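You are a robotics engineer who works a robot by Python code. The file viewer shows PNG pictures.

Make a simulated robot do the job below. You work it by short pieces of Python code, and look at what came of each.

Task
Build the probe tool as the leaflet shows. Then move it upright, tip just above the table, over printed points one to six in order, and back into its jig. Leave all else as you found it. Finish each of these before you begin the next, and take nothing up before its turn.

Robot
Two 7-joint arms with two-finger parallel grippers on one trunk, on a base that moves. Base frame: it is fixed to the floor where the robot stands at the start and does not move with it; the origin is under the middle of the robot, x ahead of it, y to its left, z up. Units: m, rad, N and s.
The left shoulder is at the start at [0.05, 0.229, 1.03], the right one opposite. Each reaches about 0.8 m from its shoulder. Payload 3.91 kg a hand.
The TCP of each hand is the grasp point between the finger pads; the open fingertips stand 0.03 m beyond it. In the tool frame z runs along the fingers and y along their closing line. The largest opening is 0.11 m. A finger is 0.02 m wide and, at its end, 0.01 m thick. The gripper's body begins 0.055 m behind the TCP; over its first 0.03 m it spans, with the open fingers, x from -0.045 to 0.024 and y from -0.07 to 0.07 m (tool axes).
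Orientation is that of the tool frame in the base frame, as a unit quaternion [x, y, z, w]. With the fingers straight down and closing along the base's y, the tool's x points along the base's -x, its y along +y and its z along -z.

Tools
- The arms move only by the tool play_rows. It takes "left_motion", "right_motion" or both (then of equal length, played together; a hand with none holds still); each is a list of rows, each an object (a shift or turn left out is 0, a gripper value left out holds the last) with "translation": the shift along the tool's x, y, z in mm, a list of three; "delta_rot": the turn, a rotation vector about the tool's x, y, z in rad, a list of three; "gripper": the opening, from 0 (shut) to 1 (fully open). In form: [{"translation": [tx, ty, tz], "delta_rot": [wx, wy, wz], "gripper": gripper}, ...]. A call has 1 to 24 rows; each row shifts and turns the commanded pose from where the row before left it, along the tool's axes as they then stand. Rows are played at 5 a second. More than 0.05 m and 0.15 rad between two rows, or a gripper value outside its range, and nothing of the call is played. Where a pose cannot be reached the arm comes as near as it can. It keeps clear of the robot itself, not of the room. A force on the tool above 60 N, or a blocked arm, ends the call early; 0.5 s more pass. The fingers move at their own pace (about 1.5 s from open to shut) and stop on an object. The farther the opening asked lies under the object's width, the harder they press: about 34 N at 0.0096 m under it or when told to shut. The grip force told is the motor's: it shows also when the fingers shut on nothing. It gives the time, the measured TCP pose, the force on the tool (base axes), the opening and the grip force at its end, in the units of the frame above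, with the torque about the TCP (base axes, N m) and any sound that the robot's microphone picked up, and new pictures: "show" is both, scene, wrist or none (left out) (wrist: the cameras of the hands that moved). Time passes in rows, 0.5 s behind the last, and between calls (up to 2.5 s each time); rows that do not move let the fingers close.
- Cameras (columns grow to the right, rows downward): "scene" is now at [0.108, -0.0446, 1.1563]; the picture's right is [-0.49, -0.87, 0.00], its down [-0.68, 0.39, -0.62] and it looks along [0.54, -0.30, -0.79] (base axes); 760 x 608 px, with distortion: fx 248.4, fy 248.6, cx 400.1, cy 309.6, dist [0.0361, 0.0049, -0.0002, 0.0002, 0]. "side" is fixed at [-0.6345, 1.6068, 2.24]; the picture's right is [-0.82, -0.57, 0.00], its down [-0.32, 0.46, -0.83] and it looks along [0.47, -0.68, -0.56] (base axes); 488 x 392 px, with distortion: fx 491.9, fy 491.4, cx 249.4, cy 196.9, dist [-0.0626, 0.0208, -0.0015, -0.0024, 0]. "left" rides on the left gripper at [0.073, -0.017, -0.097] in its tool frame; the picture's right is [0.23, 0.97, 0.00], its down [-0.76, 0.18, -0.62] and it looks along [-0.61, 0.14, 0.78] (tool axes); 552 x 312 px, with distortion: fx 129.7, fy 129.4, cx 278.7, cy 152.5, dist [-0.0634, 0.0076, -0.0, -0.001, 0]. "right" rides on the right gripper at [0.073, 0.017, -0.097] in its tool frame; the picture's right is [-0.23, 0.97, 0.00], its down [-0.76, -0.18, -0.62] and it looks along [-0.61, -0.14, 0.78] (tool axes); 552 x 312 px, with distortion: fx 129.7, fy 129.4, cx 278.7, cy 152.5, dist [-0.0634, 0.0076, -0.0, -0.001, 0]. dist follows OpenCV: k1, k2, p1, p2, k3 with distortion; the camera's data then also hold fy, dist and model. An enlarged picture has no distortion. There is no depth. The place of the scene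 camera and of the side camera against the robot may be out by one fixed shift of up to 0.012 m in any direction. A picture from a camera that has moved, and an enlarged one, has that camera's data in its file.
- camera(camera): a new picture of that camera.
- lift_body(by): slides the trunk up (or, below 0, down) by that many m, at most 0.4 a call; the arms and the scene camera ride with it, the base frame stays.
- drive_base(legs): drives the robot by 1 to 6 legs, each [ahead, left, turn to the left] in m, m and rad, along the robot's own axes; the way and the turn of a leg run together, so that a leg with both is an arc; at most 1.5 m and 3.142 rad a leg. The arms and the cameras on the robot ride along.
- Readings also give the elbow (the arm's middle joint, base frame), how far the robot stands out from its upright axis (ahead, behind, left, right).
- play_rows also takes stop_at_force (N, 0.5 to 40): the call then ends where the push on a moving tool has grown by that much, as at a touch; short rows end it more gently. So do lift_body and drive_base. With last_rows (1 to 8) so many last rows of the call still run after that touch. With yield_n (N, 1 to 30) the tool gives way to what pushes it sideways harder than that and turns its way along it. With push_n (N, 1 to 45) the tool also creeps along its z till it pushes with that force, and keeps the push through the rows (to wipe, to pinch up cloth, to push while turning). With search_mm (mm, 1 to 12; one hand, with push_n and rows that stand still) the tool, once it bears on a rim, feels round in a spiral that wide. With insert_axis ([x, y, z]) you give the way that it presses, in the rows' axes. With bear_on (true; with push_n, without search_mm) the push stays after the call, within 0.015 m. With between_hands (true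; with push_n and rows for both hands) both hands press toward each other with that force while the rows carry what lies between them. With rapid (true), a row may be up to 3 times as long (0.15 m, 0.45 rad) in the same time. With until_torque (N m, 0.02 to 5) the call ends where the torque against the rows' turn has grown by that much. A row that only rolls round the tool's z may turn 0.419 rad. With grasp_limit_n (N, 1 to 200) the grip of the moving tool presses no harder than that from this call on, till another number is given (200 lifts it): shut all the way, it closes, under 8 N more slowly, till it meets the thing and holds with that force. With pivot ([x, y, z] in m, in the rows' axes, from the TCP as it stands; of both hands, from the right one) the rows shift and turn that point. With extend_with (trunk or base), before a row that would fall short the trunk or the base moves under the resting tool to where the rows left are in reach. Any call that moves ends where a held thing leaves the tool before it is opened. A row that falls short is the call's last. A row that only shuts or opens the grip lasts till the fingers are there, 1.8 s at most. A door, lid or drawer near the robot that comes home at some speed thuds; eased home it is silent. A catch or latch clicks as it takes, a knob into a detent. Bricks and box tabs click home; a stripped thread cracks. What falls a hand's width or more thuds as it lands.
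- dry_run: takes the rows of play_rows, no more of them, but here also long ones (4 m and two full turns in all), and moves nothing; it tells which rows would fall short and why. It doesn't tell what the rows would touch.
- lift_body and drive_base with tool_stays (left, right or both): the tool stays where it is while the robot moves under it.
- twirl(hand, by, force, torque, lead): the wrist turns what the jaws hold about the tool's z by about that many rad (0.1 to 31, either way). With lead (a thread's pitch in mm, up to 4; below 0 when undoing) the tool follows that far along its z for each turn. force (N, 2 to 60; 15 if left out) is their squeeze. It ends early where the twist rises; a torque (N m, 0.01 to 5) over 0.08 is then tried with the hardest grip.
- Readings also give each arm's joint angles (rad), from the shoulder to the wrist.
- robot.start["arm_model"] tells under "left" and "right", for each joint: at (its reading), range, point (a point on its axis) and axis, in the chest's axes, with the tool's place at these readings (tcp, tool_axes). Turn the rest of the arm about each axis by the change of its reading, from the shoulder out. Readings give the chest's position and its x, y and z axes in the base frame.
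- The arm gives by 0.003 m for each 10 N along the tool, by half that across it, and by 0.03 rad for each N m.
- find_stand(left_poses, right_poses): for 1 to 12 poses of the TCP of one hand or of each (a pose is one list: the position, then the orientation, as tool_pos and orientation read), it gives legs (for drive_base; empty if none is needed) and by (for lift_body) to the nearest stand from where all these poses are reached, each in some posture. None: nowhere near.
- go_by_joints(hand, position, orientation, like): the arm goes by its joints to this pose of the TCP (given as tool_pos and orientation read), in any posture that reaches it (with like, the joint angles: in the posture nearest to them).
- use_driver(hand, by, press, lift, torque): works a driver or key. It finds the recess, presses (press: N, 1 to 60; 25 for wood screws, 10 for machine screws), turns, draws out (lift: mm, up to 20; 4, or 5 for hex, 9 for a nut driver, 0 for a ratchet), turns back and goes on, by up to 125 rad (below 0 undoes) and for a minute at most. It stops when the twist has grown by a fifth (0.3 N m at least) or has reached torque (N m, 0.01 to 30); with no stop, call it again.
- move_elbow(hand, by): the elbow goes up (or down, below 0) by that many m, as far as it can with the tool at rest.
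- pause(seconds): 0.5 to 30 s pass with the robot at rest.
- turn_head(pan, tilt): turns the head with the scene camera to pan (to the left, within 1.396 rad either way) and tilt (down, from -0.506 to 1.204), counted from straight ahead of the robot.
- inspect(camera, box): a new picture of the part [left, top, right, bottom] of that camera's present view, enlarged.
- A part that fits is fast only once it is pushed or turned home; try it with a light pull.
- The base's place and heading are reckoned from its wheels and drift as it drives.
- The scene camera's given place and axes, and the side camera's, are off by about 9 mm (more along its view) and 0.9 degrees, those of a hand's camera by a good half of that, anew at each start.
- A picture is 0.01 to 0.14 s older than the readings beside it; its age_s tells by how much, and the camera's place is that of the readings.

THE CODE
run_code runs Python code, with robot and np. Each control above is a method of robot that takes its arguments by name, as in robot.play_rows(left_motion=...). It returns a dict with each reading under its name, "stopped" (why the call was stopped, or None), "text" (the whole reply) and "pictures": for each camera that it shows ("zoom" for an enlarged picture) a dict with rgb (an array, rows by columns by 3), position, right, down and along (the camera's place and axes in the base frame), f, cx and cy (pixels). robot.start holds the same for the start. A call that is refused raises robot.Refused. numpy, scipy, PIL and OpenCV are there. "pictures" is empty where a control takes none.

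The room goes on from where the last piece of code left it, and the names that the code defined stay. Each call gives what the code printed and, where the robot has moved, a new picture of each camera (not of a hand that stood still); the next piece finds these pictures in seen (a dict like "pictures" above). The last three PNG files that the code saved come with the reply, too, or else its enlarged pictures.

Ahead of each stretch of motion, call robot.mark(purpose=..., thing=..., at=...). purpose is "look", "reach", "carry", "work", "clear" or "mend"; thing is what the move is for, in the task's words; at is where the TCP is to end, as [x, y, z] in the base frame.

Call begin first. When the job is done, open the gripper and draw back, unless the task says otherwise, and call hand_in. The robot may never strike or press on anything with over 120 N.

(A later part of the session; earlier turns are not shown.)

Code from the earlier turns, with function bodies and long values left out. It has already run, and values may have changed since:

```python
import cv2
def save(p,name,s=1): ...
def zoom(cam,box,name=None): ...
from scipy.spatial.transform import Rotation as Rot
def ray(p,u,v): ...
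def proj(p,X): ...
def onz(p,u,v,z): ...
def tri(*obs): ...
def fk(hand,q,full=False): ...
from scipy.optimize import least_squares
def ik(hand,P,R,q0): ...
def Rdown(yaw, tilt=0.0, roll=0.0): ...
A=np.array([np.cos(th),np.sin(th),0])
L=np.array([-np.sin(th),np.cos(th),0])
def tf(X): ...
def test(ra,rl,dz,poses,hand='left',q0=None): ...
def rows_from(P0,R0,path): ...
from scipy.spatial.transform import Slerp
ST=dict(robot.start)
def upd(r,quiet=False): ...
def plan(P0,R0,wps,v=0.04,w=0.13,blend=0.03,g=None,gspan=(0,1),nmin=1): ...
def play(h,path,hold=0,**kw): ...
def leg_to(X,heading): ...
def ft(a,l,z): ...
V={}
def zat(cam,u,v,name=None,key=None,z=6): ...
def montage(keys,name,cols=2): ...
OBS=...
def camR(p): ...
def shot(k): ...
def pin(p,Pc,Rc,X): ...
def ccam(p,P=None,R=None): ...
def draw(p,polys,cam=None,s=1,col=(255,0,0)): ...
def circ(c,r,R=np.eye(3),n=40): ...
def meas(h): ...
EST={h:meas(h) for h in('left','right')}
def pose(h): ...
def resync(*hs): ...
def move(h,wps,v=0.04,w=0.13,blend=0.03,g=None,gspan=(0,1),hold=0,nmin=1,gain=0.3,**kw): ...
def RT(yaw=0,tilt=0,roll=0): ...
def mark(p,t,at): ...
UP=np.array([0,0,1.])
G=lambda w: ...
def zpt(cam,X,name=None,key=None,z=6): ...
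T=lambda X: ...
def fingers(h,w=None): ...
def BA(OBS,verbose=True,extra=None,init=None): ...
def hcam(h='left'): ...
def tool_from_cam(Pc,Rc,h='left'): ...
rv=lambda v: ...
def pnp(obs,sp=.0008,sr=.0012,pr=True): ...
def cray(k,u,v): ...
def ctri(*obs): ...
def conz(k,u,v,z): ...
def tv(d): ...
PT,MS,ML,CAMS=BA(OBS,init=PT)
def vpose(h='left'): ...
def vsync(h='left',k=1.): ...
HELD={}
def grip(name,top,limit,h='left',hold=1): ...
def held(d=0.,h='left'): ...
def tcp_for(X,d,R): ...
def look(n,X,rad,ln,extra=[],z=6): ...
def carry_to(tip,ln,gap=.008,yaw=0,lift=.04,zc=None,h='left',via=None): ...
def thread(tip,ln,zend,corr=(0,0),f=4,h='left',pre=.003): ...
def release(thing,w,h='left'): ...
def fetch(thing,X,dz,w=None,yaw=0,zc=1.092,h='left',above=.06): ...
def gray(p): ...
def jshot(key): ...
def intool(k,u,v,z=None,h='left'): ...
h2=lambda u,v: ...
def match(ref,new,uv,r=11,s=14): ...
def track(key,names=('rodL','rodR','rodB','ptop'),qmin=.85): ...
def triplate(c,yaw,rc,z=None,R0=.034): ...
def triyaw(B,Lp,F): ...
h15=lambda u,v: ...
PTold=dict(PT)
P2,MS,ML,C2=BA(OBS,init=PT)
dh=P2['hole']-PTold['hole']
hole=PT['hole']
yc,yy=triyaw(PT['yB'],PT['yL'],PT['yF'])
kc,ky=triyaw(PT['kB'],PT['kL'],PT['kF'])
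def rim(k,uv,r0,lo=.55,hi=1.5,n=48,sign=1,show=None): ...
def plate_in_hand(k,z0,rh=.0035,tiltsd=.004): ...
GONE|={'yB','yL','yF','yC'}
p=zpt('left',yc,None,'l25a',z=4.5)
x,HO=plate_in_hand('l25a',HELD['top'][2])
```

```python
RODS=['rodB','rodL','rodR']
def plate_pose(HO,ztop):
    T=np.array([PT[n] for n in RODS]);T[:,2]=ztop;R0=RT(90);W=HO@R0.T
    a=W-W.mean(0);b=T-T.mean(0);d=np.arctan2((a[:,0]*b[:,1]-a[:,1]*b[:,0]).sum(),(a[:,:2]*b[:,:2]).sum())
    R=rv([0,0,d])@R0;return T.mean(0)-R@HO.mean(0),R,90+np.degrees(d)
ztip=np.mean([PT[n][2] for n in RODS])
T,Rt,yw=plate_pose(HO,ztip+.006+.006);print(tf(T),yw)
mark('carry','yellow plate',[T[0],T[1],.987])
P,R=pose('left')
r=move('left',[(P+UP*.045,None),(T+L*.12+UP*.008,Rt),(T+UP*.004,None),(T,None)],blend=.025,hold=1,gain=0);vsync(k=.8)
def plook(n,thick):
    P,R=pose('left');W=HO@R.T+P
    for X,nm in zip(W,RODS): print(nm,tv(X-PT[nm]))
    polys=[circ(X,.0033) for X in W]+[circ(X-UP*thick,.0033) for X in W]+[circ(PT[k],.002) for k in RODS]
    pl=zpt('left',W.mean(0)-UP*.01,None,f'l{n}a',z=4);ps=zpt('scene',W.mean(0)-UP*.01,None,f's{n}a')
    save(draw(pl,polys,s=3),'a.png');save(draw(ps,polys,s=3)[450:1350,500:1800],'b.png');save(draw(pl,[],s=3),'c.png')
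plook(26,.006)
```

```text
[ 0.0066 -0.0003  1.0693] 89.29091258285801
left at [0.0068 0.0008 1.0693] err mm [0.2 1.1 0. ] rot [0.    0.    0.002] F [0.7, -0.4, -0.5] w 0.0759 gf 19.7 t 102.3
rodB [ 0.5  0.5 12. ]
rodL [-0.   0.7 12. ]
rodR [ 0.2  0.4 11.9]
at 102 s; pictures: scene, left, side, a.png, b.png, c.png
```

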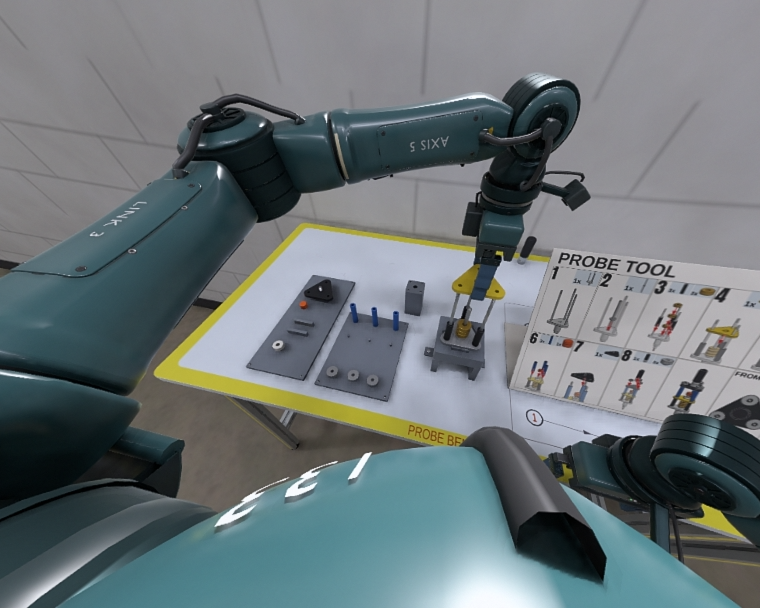

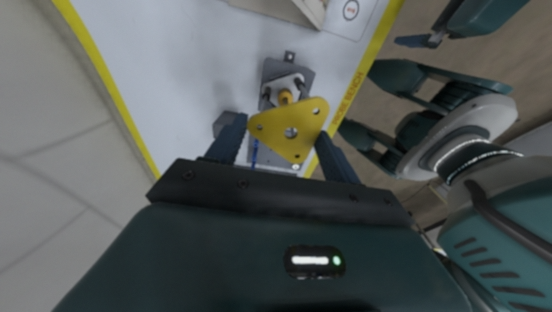

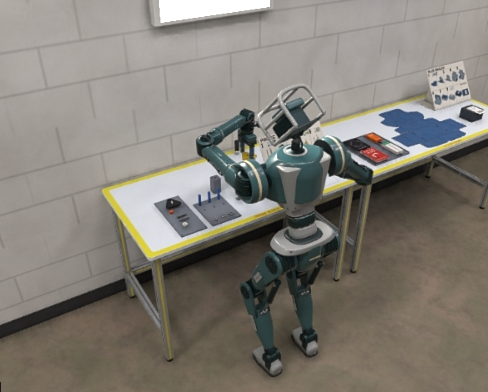

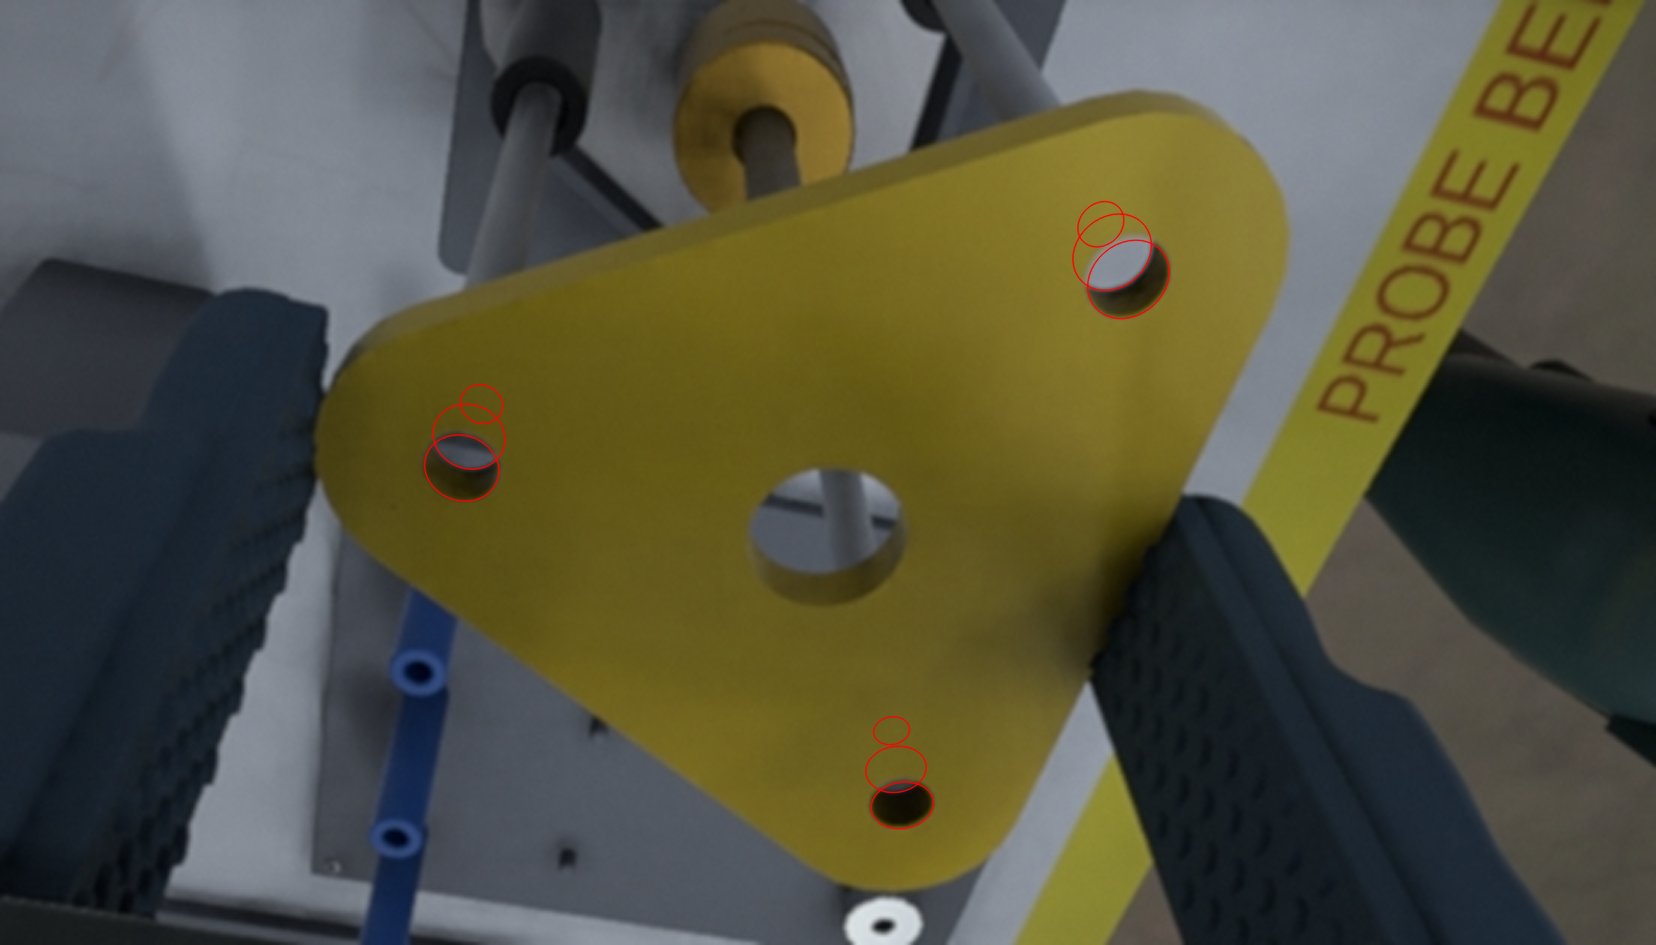

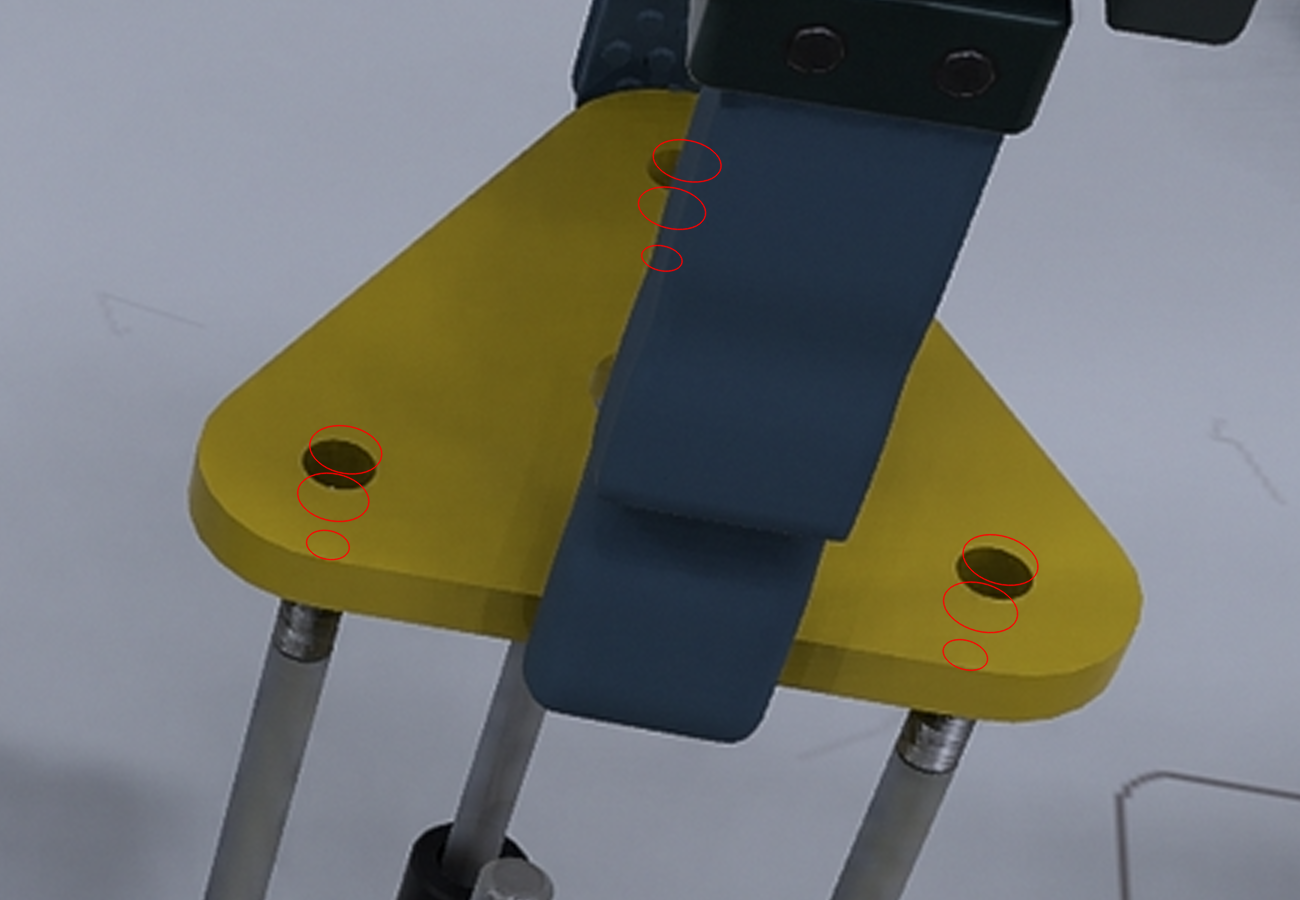

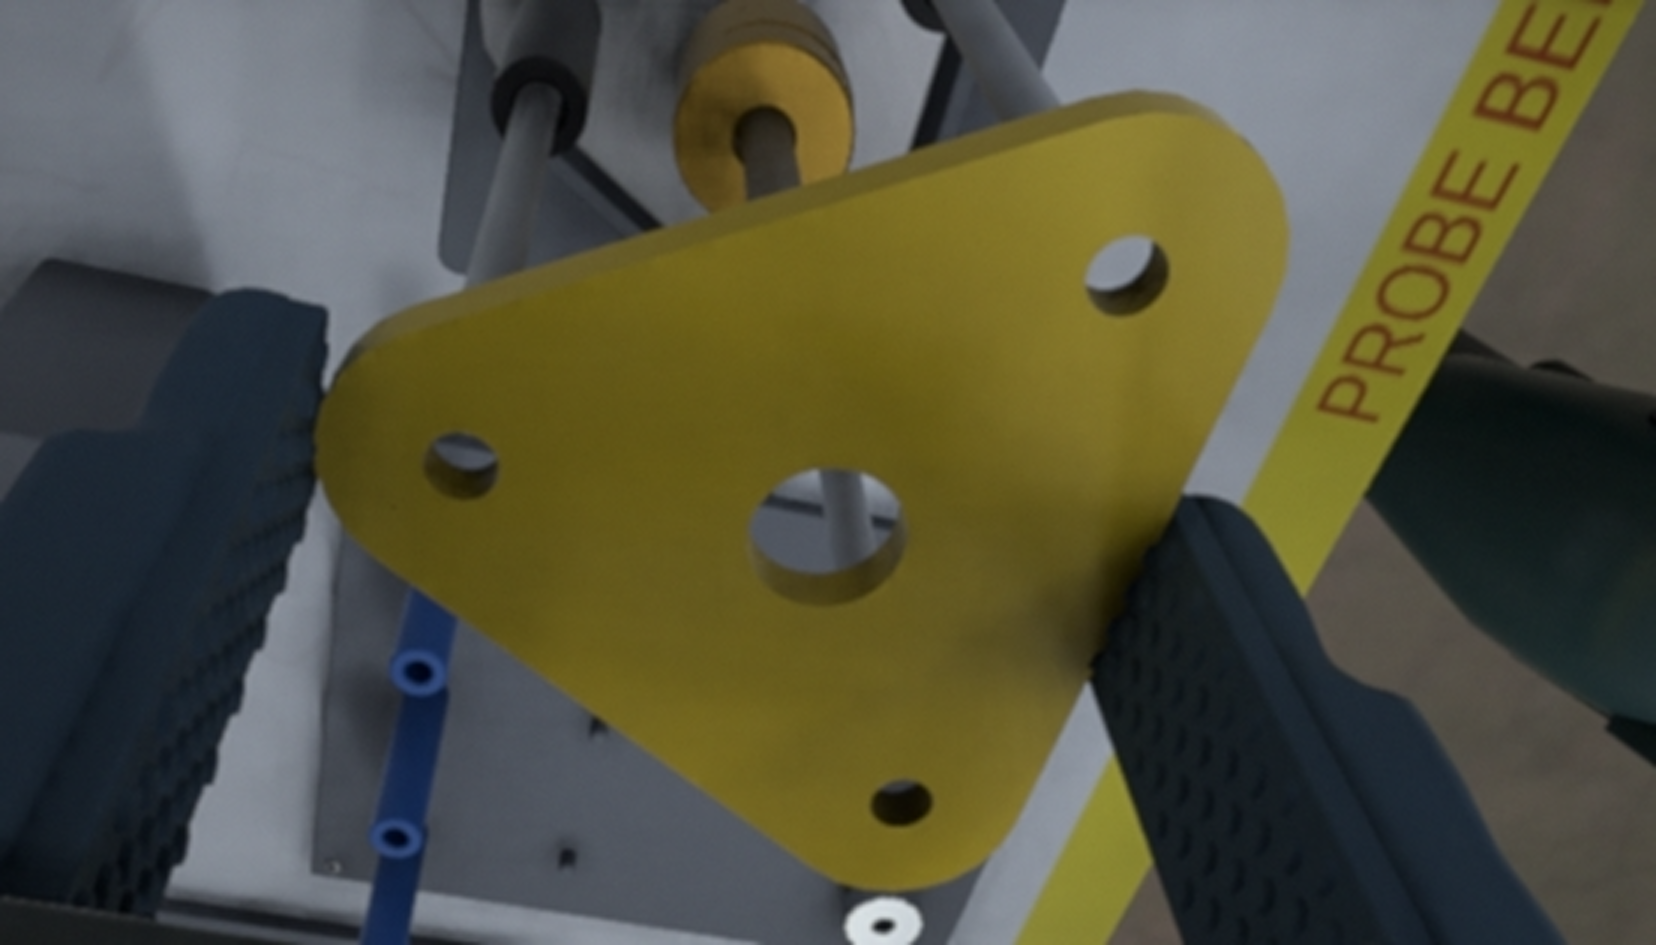

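```python
def scam(key,keys):
    """register the scene shot on the fixed landmarks and pass that on to other zooms of the same shot"""
    track(key,names=());P,R=CAMS[key]
    for k in keys: CAMS[k]=(P,R)
scam('s26j',['s26a'])
h3=lambda u,v:((u+.5)/3-.5,(v+.5)/3-.5)
pnp({'l26a':dict(blueR=h3(418,671),blueM=h3(396,836),nutR=h3(883,925),t2BR=h3(334,866))})
def sil(k,c,r,z0,z1):
    Pc,_=CAMS.get(k) or ccam(V[k]);d=(c-Pc)*[1,1,0];n=np.array([-d[1],d[0],0])/np.linalg.norm(d)
    return [np.array([np.r_[(c+s*r*n)[:2],z] for z in(z0,z1)]) for s in(1,-1)]
for nm,ul,us in(('rodL',h3(902,803),h3(340+500,463+450)),('rodR',h3(1127,274),h3(995+500,573+450))):
    cl,_=rim('l26a',ul,11,sign=0);cs,_=rim('s26a',us,10,sign=1);print(np.array(ul).round(1),cl.round(1),np.array(us).round(1),cs.round(1))
    X,e=ctri(('l26a',*ul),('s26a',*cs));print(nm,tv(X-PT[nm]),e)
for k,nm,crop in(('l26a','a.png',np.s_[:,:]),('s26a','b.png',np.s_[750:1550,500:1800])):
    polys=[l for n in RODS for l in sil(k,PT[n],.003,.95,1.021)]+[circ(PT[n]-UP*.012,.003) for n in RODS]
    save(draw(V[k],polys,cam=CAMS[k],s=3)[crop],nm)
```

```text
track ['hBL', 'hBR', 'hFL', 'hFR', 'bolt'] {}
pnp [-2.  -1.3  0.2 -0.9  1.2  0.8] res [  -1.5    1.8   -1.4    1.4   29.   -73.1   12.2 -134.9]
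[300.3 267.3] [300.1 267.3] [279.7 304. ] [279.3 304.5]
rodL [-1.7  0.1 10.8] [0.78, 0.78]
[375.3  91. ] [375.2  91.6] [498.  340.7] [497.8 340.7]
rodR [-1.1 -0.8 10.7] [1.14, 1.14]
at 102 s; pictures: a.png, b.png
```

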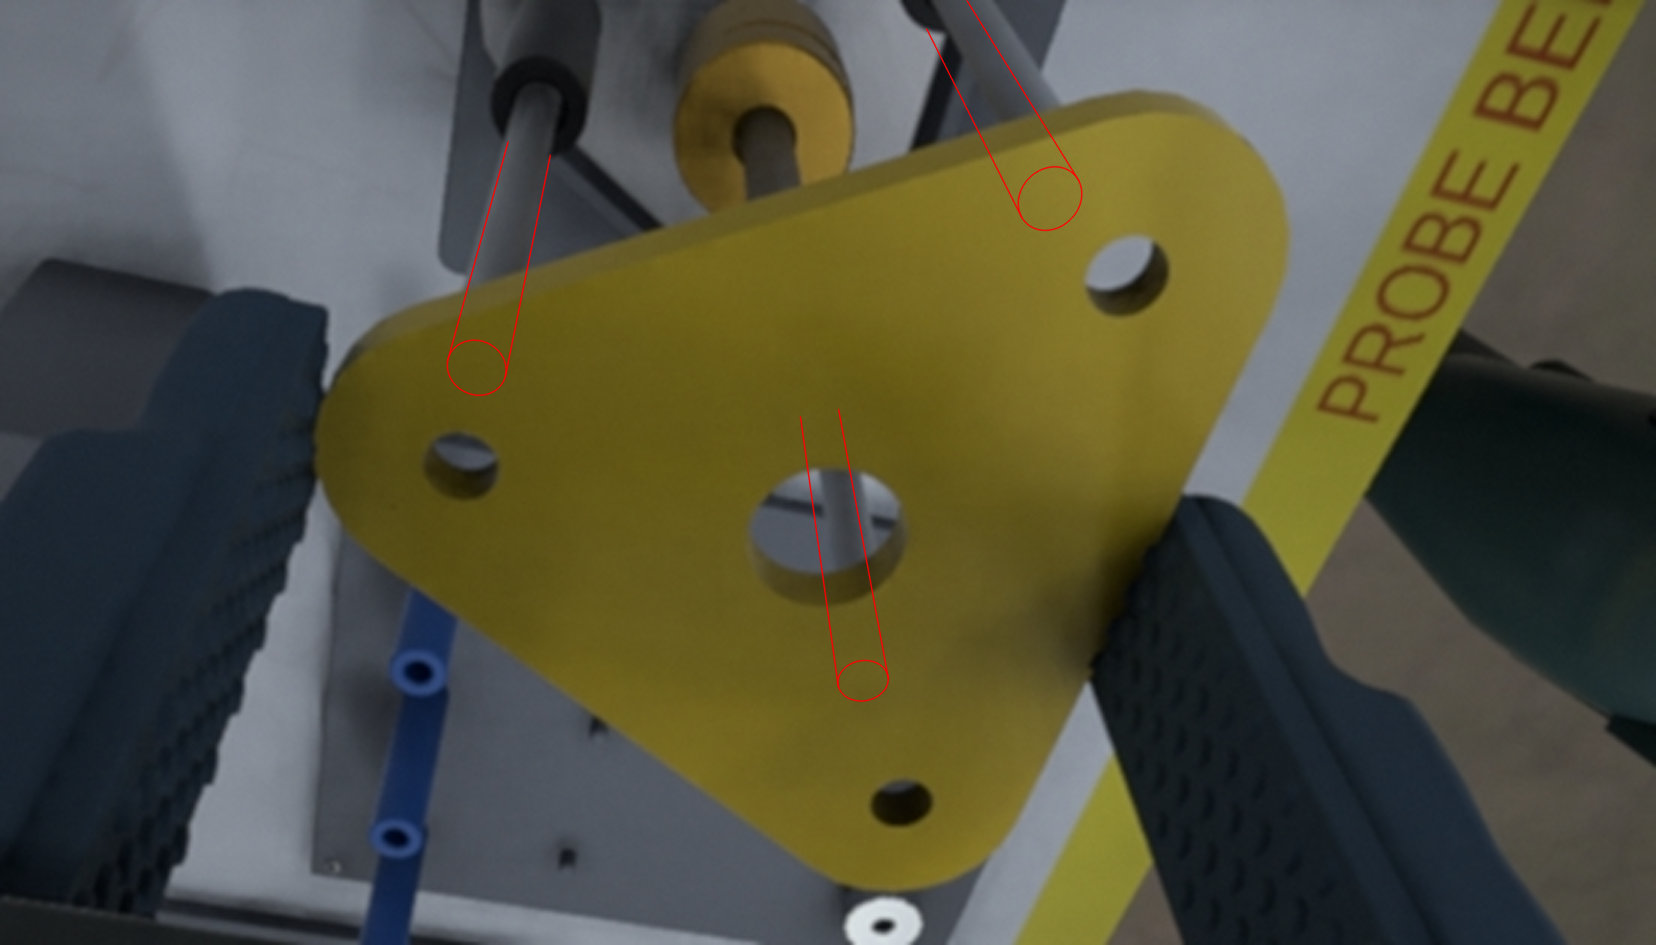

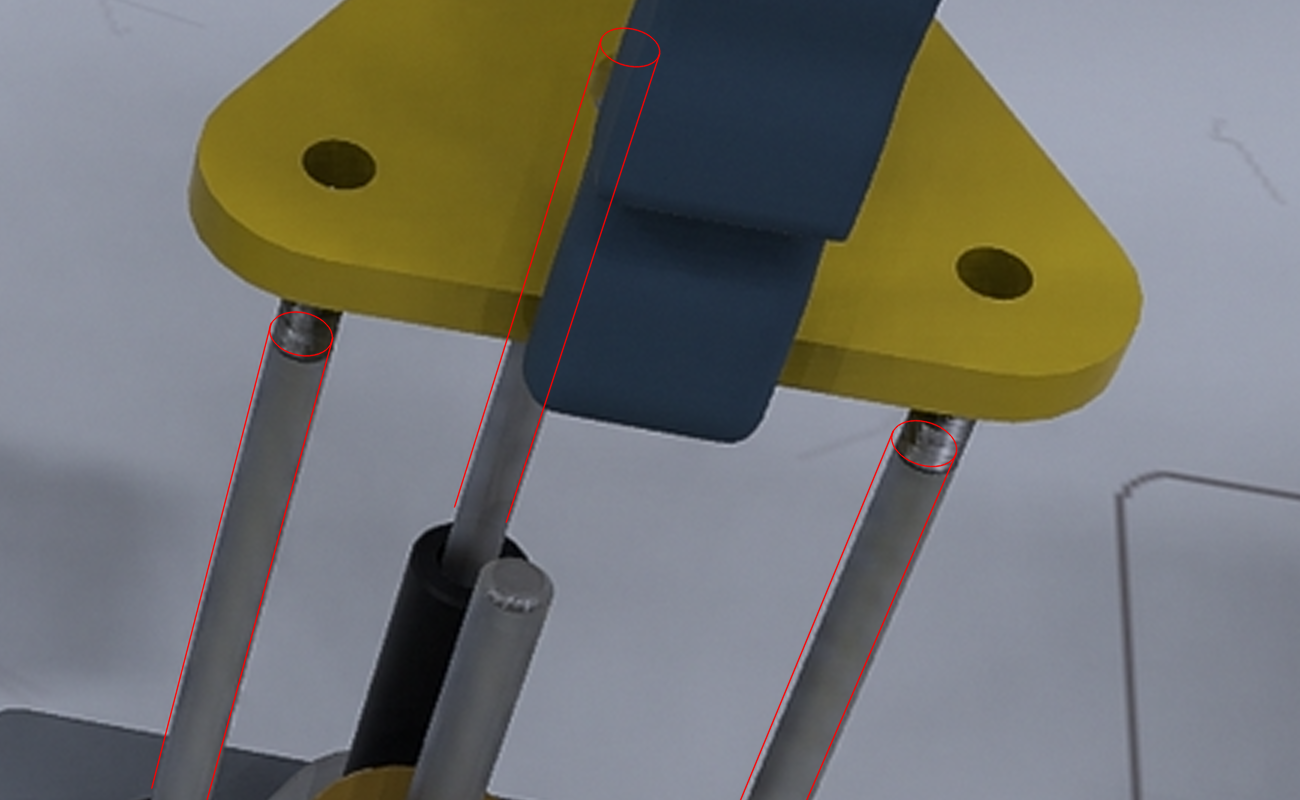

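```python
from scipy.ndimage import map_coordinates
def rod_off(k,c,zs,r=.003,rng=.0025):
    """sideways offset (m, along n) of an upright rod's silhouette from c"""
    p=V[k];Pc,Rc=CAMS.get(k) or ccam(p);d=(c-Pc)*[1,1,0];n=np.array([-d[1],d[0],0])/np.linalg.norm(d)
    im=cv2.GaussianBlur(p['rgb'].astype(np.float32),(0,0),.6);ts=np.arange(-r-rng,r+rng,.00005);G_=0
    for z in zs:
        uv=pin(p,Pc,Rc,np.r_[c[:2],z]+ts[:,None]*n)
        pr=np.array([map_coordinates(im[...,j],[uv[:,1],uv[:,0]],order=1,mode='nearest') for j in range(3)])
        G_=G_+np.linalg.norm(np.gradient(pr,axis=1),axis=0)
    w=int(round(2*r/.00005));sc_=np.sqrt(G_[:-w]*G_[w:]);i=np.argmax(sc_)
    return ts[i]+r,n
pnp({'l26a':dict(blueM=h3(418,671),blueL=h3(396,836),nutL=h3(883,925))})
for k,nm,zs in(('l26a','rodB',np.linspace(.97,.995,8)),('l26a','rodR',np.linspace(.97,.995,8)),('l26a','rodL',np.linspace(.972,.988,8)),('s26a','rodL',np.linspace(.995,1.017,8)),('s26a','rodR',np.linspace(.995,1.017,8)),('s26a','rodB',np.linspace(.955,.975,8))):
    o,n=rod_off(k,PT[nm],zs);print(k,nm,round(o*1000,2),tv(n/1000))
for nm,ul,us in(('rodL',(300.1,267.3),(279.3,304.5)),('rodR',(375.2,91.6),(497.8,340.7))):
    X,e=ctri(('l26a',*ul),('s26a',*us));print(nm,tv(X-PT[nm]),e)
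x,HO=plate_in_hand('l26a',.0245)
Pt,Rt=tool_from_cam(*CAMS['l26a'])
for X,nm in zip(HO@Rt.T+Pt,RODS): print(nm,tv(X-PT[nm]))
```

```text
pnp [ 1.6  2.1 21.6  2.  -2.   0.2] res [ -0.9  33.3  -0.1  24.6   0.2 -19.3]
l26a rodB -2.05 [-1.   0.1  0. ]
l26a rodR -2.5 [-0.6 -0.8  0. ]
l26a rodL 2.35 [-0.9 -0.4  0. ]
s26a rodL -0.35 [0.1 1.  0. ]
s26a rodR -0.55 [0.3 1.  0. ]
s26a rodB -0.4 [0.2 1.  0. ]
rodL [-6.1  6.4 20.8] [6.52, 6.52]
rodR [-6.2  5.1 17.2] [3.21, 3.21]
  hole [153.  156.2] [153.2 155. ] (21.6, 24.9)
  hole [299.4 269.2] [300.  267.3] (15.0, 20.1)
  hole [374.9  94.4] [373.7  90.7] (27.3, 30.5)
  plate in hand [ 0.4  8.4 25.1 -8.9  0.1 -4. ] res [-0.8 -0.2  0.7 -0.7  0.2  0.8  0.6  0.  -1. ]
rodB [ 1.3  3.6 33. ]
rodL [ 0.6  3.4 33.4]
rodR [ 1.2  3.1 32.8]
at 102 s; pictures: none, as the robot has not moved
```

```python
CAMS.pop('l26a')
Pc,Rc=ccam(V['l26a'])
for n in('blueR','blueM','blueL','nutR','nutM','nutL','t2BR','t2FL'): print(n,((pin(V['l26a'],Pc,Rc,PT[n])[0]+.5)*3-.5).round(0))
```

```text
blueR [421. 669.]
blueM [399. 834.]
blueL [380. 973.]
nutR [979. 700.]
nutM [925. 813.]
nutL [885. 922.]
t2BR [378. 454.]
t2FL [925. 954.]
at 102 s; pictures: none, as the robot has not moved
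```

```python
pnp({'l26a':dict(blueR=h3(418,671),blueM=h3(396,836),nutL=h3(883,925))})
for k,nm,zs in(('l26a','rodB',np.linspace(.97,.995,8)),('l26a','rodR',np.linspace(.97,.995,8)),('l26a','rodL',np.linspace(.972,.988,8))):
    o,n=rod_off(k,PT[nm],zs);print(k,nm,round(o*1000,2),tv(n/1000))
for nm,ul,us in(('rodL',(300.1,267.3),(279.3,304.5)),('rodR',(374.5,91.2),(497.8,340.7))):
    X,e=ctri(('l26a',*ul),('s26a',*us));print(nm,tv(X-PT[nm]),e)
Pt,Rt=tool_from_cam(*CAMS['l26a'])
for X,nm in zip(HO@Rt.T+Pt,RODS): print(nm,tv(X-PT[nm]))
```

```text
pnp [-0.5 -0.1 -0.3 -0.4  0.3  0.4] res [ 0.2  0.1  0.2  0.  -0.  -0.5]
l26a rodB -1.1 [-1.   0.1  0. ]
l26a rodR 0.4 [-0.6 -0.8  0. ]
l26a rodL -0.15 [-0.9 -0.4  0. ]
rodL [-0.8  0.7 10.7] [0.07, 0.07]
rodR [-0.2  0.1 10.5] [0.07, 0.07]
rodB [ 0.2  0.3 10.9]
rodL [-0.5  0.2 11.3]
rodR [ 0.1 -0.1 10.8]
at 102 s; pictures: none, as the robot has not moved
```

```python
P,R=pose('left');R1=rv([0,0,-.006])@R;P1=P+A*.0004-L*.00075
r=move('left',[(P1-UP*.002,R1),(np.r_[P1[:2],.986],None)],v=.012,blend=.002,gain=0,stop_at_force=6,hold=2)
p=zpt('scene',hole+UP*.09,'b.png','s27');zpt('left',held(0),'a.png','l27',z=3)
```

```text
left at [0.006  0.0002 0.9866] err mm [-1.2  0.7  0.6] rot [ 0.002 -0.004 -0.003] F [0.5, 0.6, -1.0] w 0.0759 gf 19.9 t 106.2 left_mean force: [0.25, 1.13, -0.29] right_mean force: [0.13, -0.12, 0.49]
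at 106 s; pictures: scene, left, side, b.png, a.png
```

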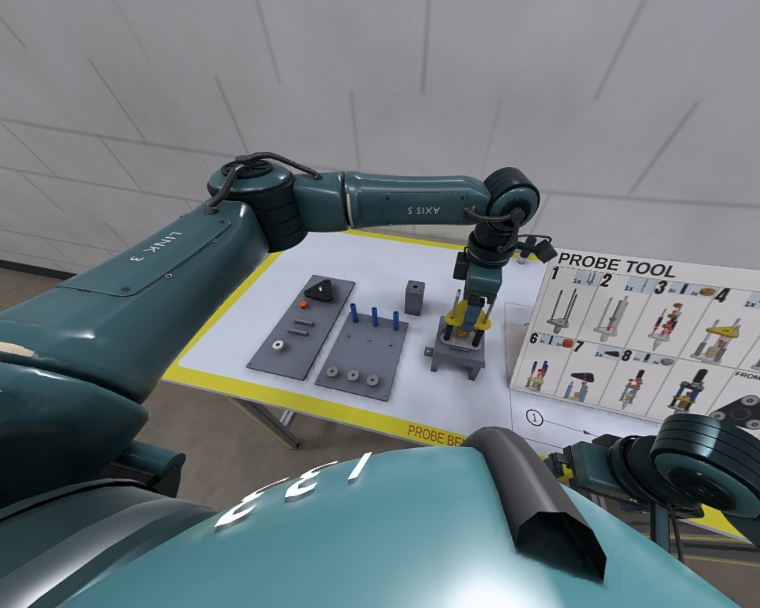

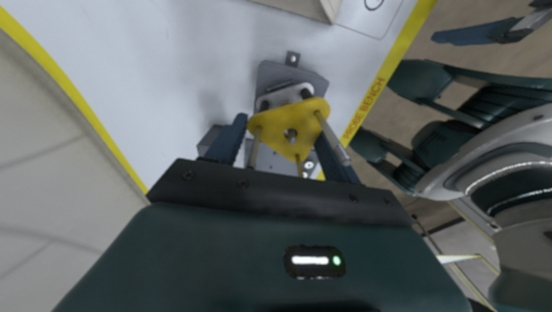

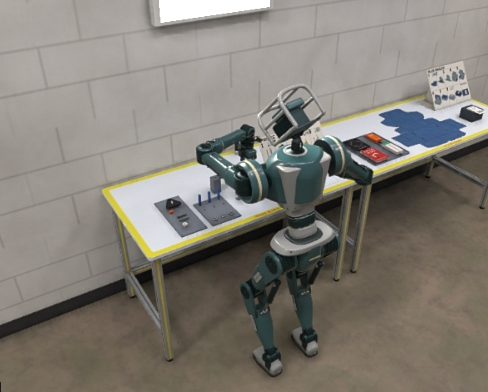

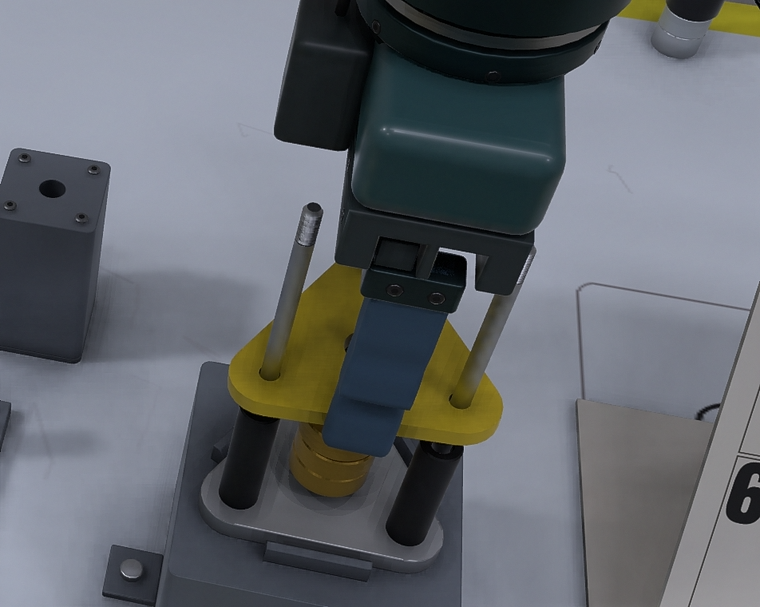

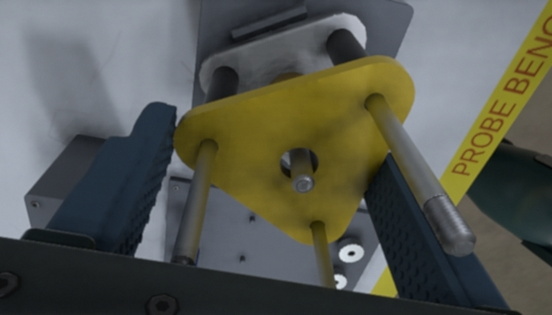

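```python
def fetch(thing,X,dz,w=None,yaw=0,zc=1.092,h='left',above=.06):
    T=X+UP*dz;mark('reach',thing,T);P,R=pose(h)
    d=(T-P)*[1,1,0];D=np.linalg.norm(d);d/=D
    Rm=Slerp([0,1],Rot.from_matrix(np.array([R,RT(yaw)])))([.4])[0].as_matrix()
    wps=[(np.r_[P[:2],zc],None),(np.r_[(P+d*min(.13,D))[:2],zc-.012],Rm),(T+UP*above,RT(yaw)),(T,None)]
    path=plan(P,R,wps,blend=.025)
    if w is not None: path=[(p,r,G(w) if (i>1 and (p[2]>1.075 or (p-P)@d>.05)) else None) for i,(p,r,_) in enumerate(path)]
    r=play(h,path,1);assert not r['stopped']
    EST[h]=(T,RT(yaw));vsync(h,.8);print('at grasp, off',tv(pose(h)[0]-T),'w',ST[h+'_grip_width'],'F',ST[h+'_force'])
    return r
release('yellow plate',.090)
fetch('white bush',PT['white']+A*.0025,.0245,w=.040,yaw=0)
save(track('s28j'),'c.png')
p=zpt('left',PT['white'],None,'l28a');save(draw(p,[circ(PT['white'],.012),circ(PT['white'],.004),circ(PT['white']-UP*.009,.012)]+fingers('left'),s=2),'a.png')
```

```text
left at [0.006  0.0001 0.9865] err mm [-1.2  0.6  0.5] rot [ 0.002 -0.004 -0.003] F [0.2, 0.7, 0.3] w 0.0898 gf 0.3 t 106.8 left_mean force: [0.21, 0.37, 0.1] right_mean force: [-0.03, 0.03, 0.04]
at grasp, off [-1.3  0.1 -0.3] w 0.0398 F [-0.1, -0.2, 0.4]
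track ['hBL', 'hBR', 'hFL', 'hFR', 'bolt'] {'rodL': ([-0.2, 0.0], 0.99), 'rodR': ([-0.6, 0.0], 0.97), 'rodB': ([-0.3, -0.3], 0.96)}
at 111 s; pictures: scene, left, side, c.png, a.png
```

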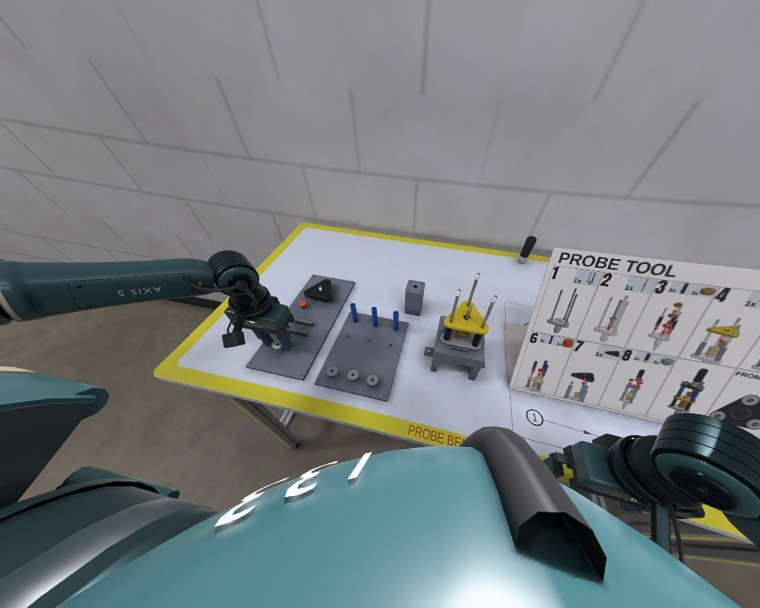

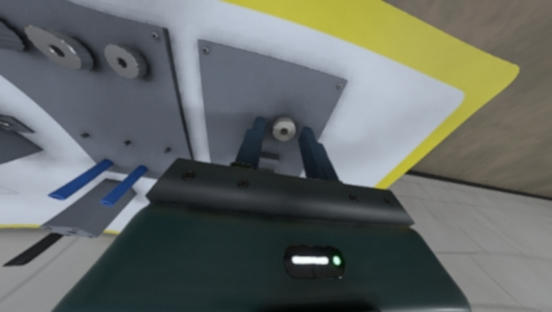

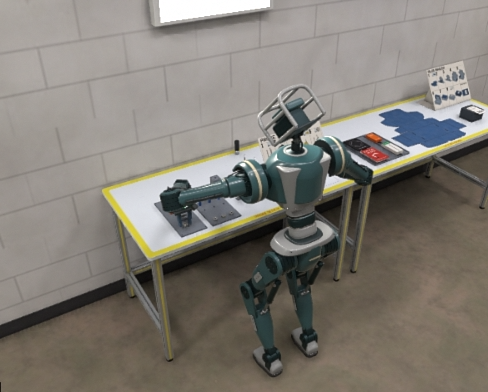

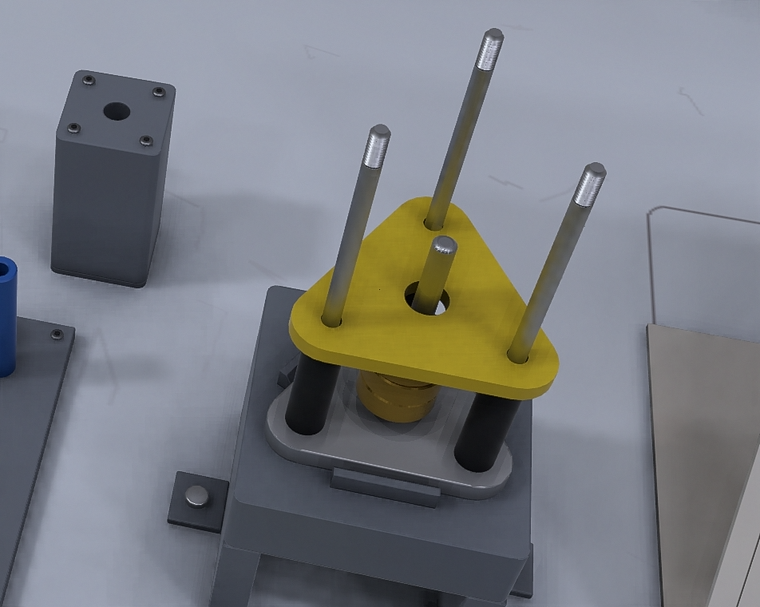

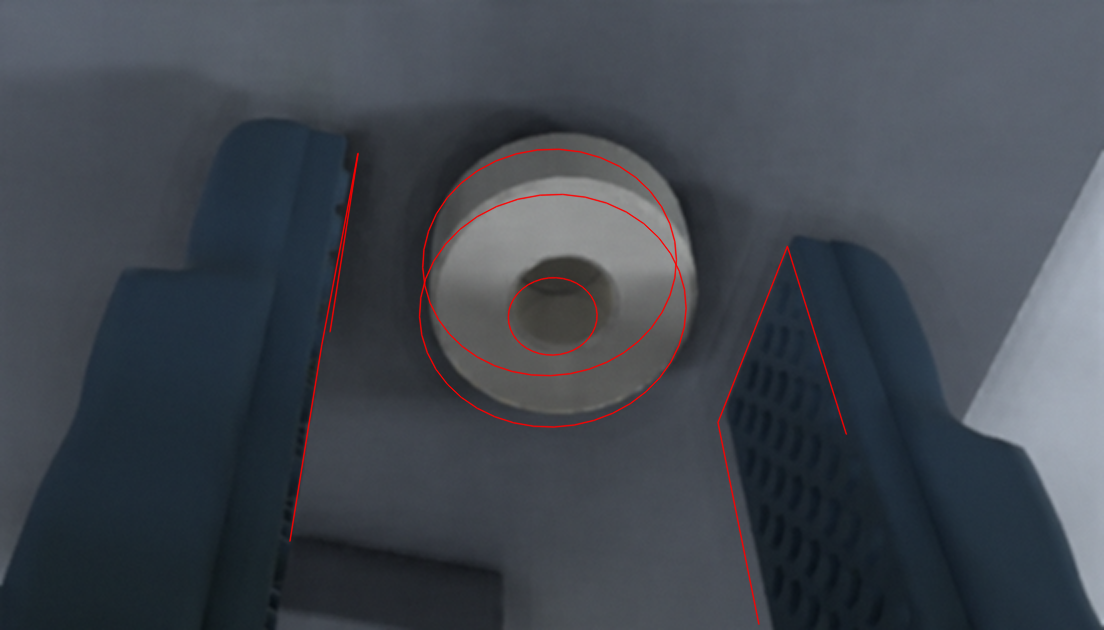

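```python
def fit_circles(k,cam,c0,specs,zsd=.001,ysd=.002,rng=(7,3,2),R=np.eye(3),n=60):
    """specs: (radius, axial shift, sign of outward brightness step, (from,to) angles deg). returns centre"""
    p=V[k];g=cv2.GaussianBlur(gray(p),(0,0),.7);c=np.array(c0,float)
    for rg in rng:
        data=[]
        for r,dz,sg,(a0,a1) in specs:
            t=np.radians(np.linspace(a0,a1,int(n*(a1-a0)/360)+2));off=np.c_[r*np.cos(t),r*np.sin(t),dz+0*t]@R.T
            tan=np.c_[-np.sin(t),np.cos(t),0*t]@R.T*1e-4
            uv=pin(p,*cam,c+off);tg=pin(p,*cam,c+off+tan)-uv;nr=np.c_[tg[:,1],-tg[:,0]];nr/=np.linalg.norm(nr,axis=1)[:,None]
            cu=pin(p,*cam,c+R@[0,0,dz])[0];nr*=np.sign(((uv-cu)*nr).sum(1))[:,None]
            s=np.arange(-rg,rg+.01,.2)
            for o,u,m in zip(off,uv,nr):
                xy=u+s[:,None]*m;gr=np.gradient(map_coordinates(g,[xy[:,1],xy[:,0]],order=1,mode='nearest'));gr=gr*sg if sg else np.abs(gr)
                i=np.argmax(gr)
                if 0<i<len(s)-1 and gr[i]>.25: data.append((o,xy[i],m))
        O,U,M=map(np.array,zip(*data))
        f=lambda x:np.r_[((pin(p,*cam,x+O)-U)*M).sum(1)/1.5,(x[2]-c0[2])/zsd,(x[1]-c0[1])/ysd]
        s=least_squares(f,c,loss='cauchy',f_scale=.7,x_scale=.001) if False else least_squares(lambda x:(lambda e:np.r_[np.sign(e[:-2])*np.sqrt(np.log1p((e[:-2]/.6)**2))*.6,e[-2:]])(f(x)),c,x_scale=.001);c=s.x
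    print('  circle fit',(c*1000).round(2),'n',len(O),'med res px',np.median(np.abs(f(c)[:-2]*1.5)).round(2))
    return c
grip('white',PT['white'],16);GONE.add('white');assert .021<ST['left_grip_width']<.026
p=zpt('left',held(0),None,'l29a')
c=fit_circles('l29a',hcam(),[.0025,0,.0245],[(.0118,0,-1,(-60,60)),(.0118,0,-1,(120,240)),(.012,.009,0,(-50,50))],rng=(9,4,2))
save(draw(p,[circ(c,.012),circ(c,.0045),circ(c+[0,0,.009],.012)],cam=hcam(),s=2),'a.png')
save(draw(V['s28j'],[[PT[k]] for k in RODS+['ptop']],cam=CAMS['s28j'],s=3)[550:1100,1000:1600],'b.png')
```

```text
left at [-0.0799  0.4085  0.849 ] err mm [ 1.1  0.6 -0.3] rot [ 0.001 -0.002  0.003] F [-0.4, -1.1, 0.3] w 0.0231 gf 15.9 t 113.0 left_mean force: [0.3, -0.03, 0.02] right_mean force: [-0.06, -0.26, -0.13]
in hand mm [ 0.9 -0.1 24.2]
  circle fit [ 2.02 -0.33 23.37] n 60 med res px 0.48
at 113 s; pictures: scene, left, side, a.png, b.png
```

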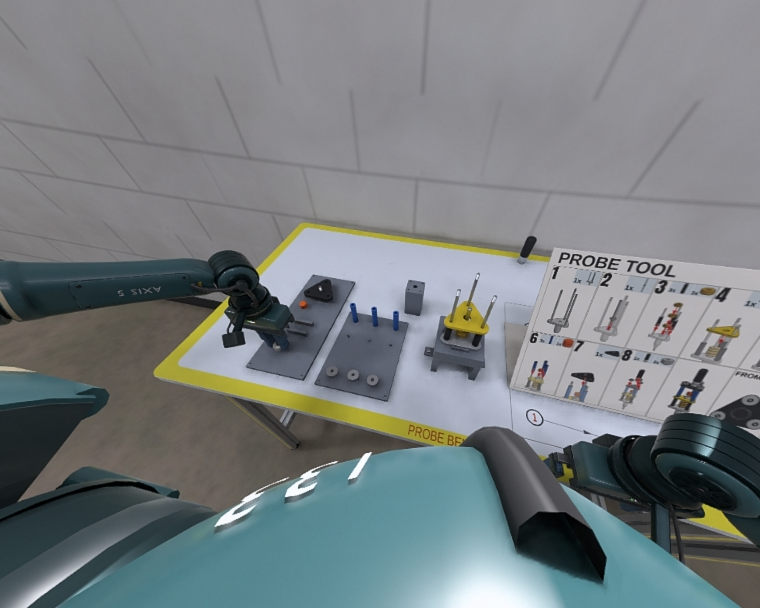

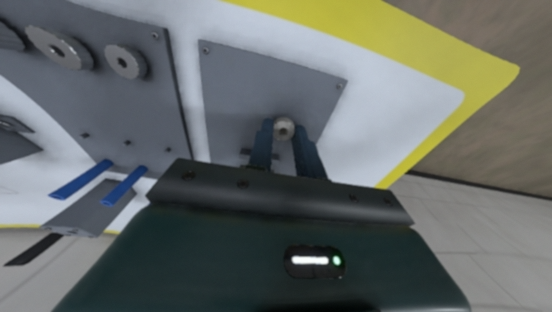

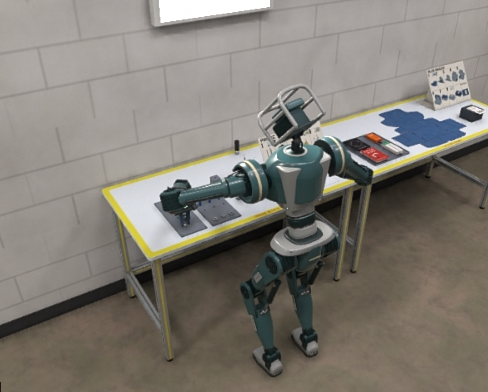

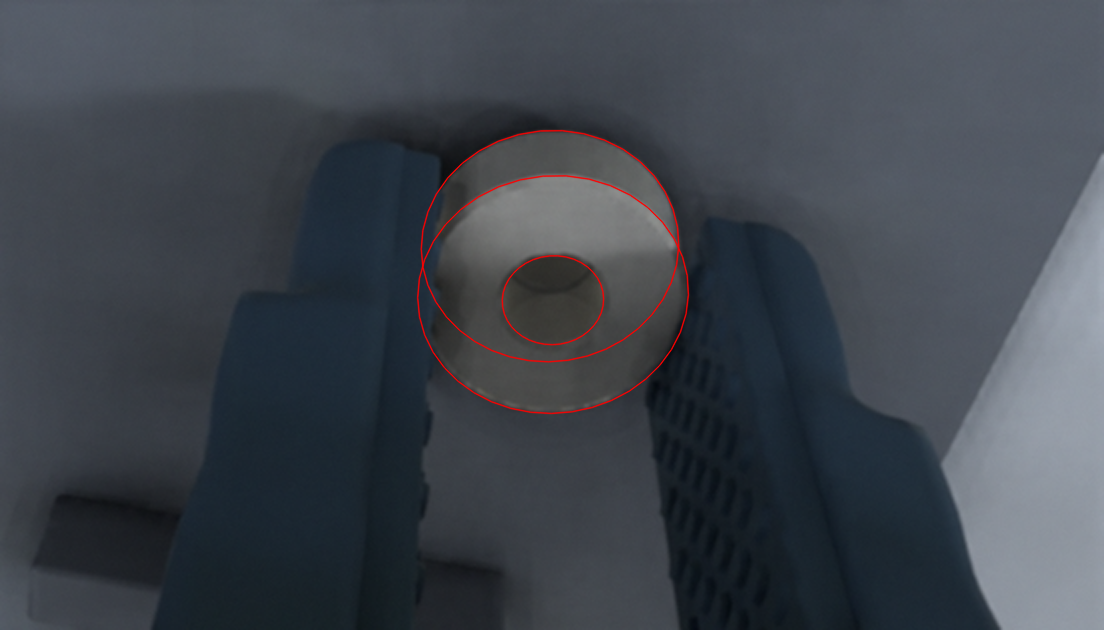

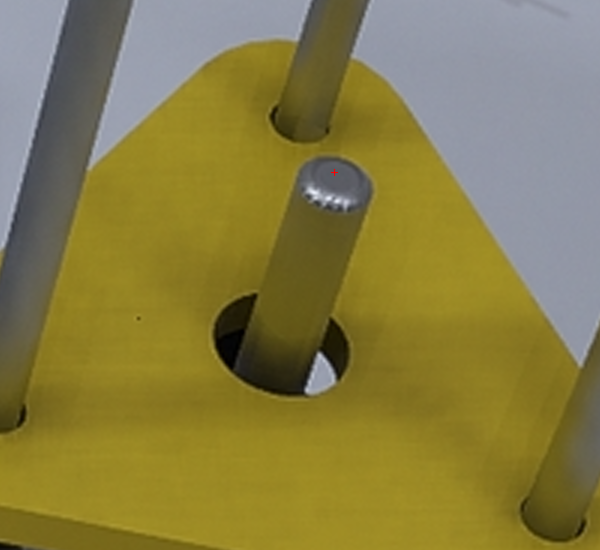

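```python
PT['ptop']=conz('s28j',*h3(1336,725),PT['ptop'][2])
HELD['top']=c+[0,0,.0002]
mark('carry','white bush',[*PT['ptop'][:2],.982])
carry_to(PT['ptop'],.0185,gap=.006,zc=1.092)
def relook(n,X,polys,sc=2):
    """left view registered on the two front rod tips is done by hand; here only overlays with the scene registered"""
    pl=zpt('left',X,None,f'l{n}a');ps=zpt('scene',X,None,f's{n}a');scam(f's{n}j',[f's{n}a'])
    polys=polys+[[PT[k]] for k in RODS+['t2BR','hFL','hFR','hBL','hBR']]
    def pair(po): return np.hstack([draw(pl,po,s=2),draw(ps,po,cam=CAMS[f's{n}a'],s=2)[300:930,460:1060]])
    save(pair(polys),'a.png');save(pair([]),'b.png')
relook(30,held(0),[circ(held(0),.012),circ(held(0),.0045),circ(held(.009),.012),circ(held(.0185),.007),circ(PT['ptop'],.0035)])
```

```text
left at [-0.0011  0.0008  1.0262] err mm [0.5 1.2 1.1] rot [-0.002  0.    -0.002] F [-1.2, 0.2, 0.1] w 0.0231 gf 15.7 t 116.8
bottom vs tip [0.2 0.8 7. ] top vs tip [ 0.2  0.8 25.5]
track ['hBL', 'hBR', 'hFL', 'hFR', 'bolt'] {}
at 117 s; pictures: scene, left, side, a.png, b.png
```

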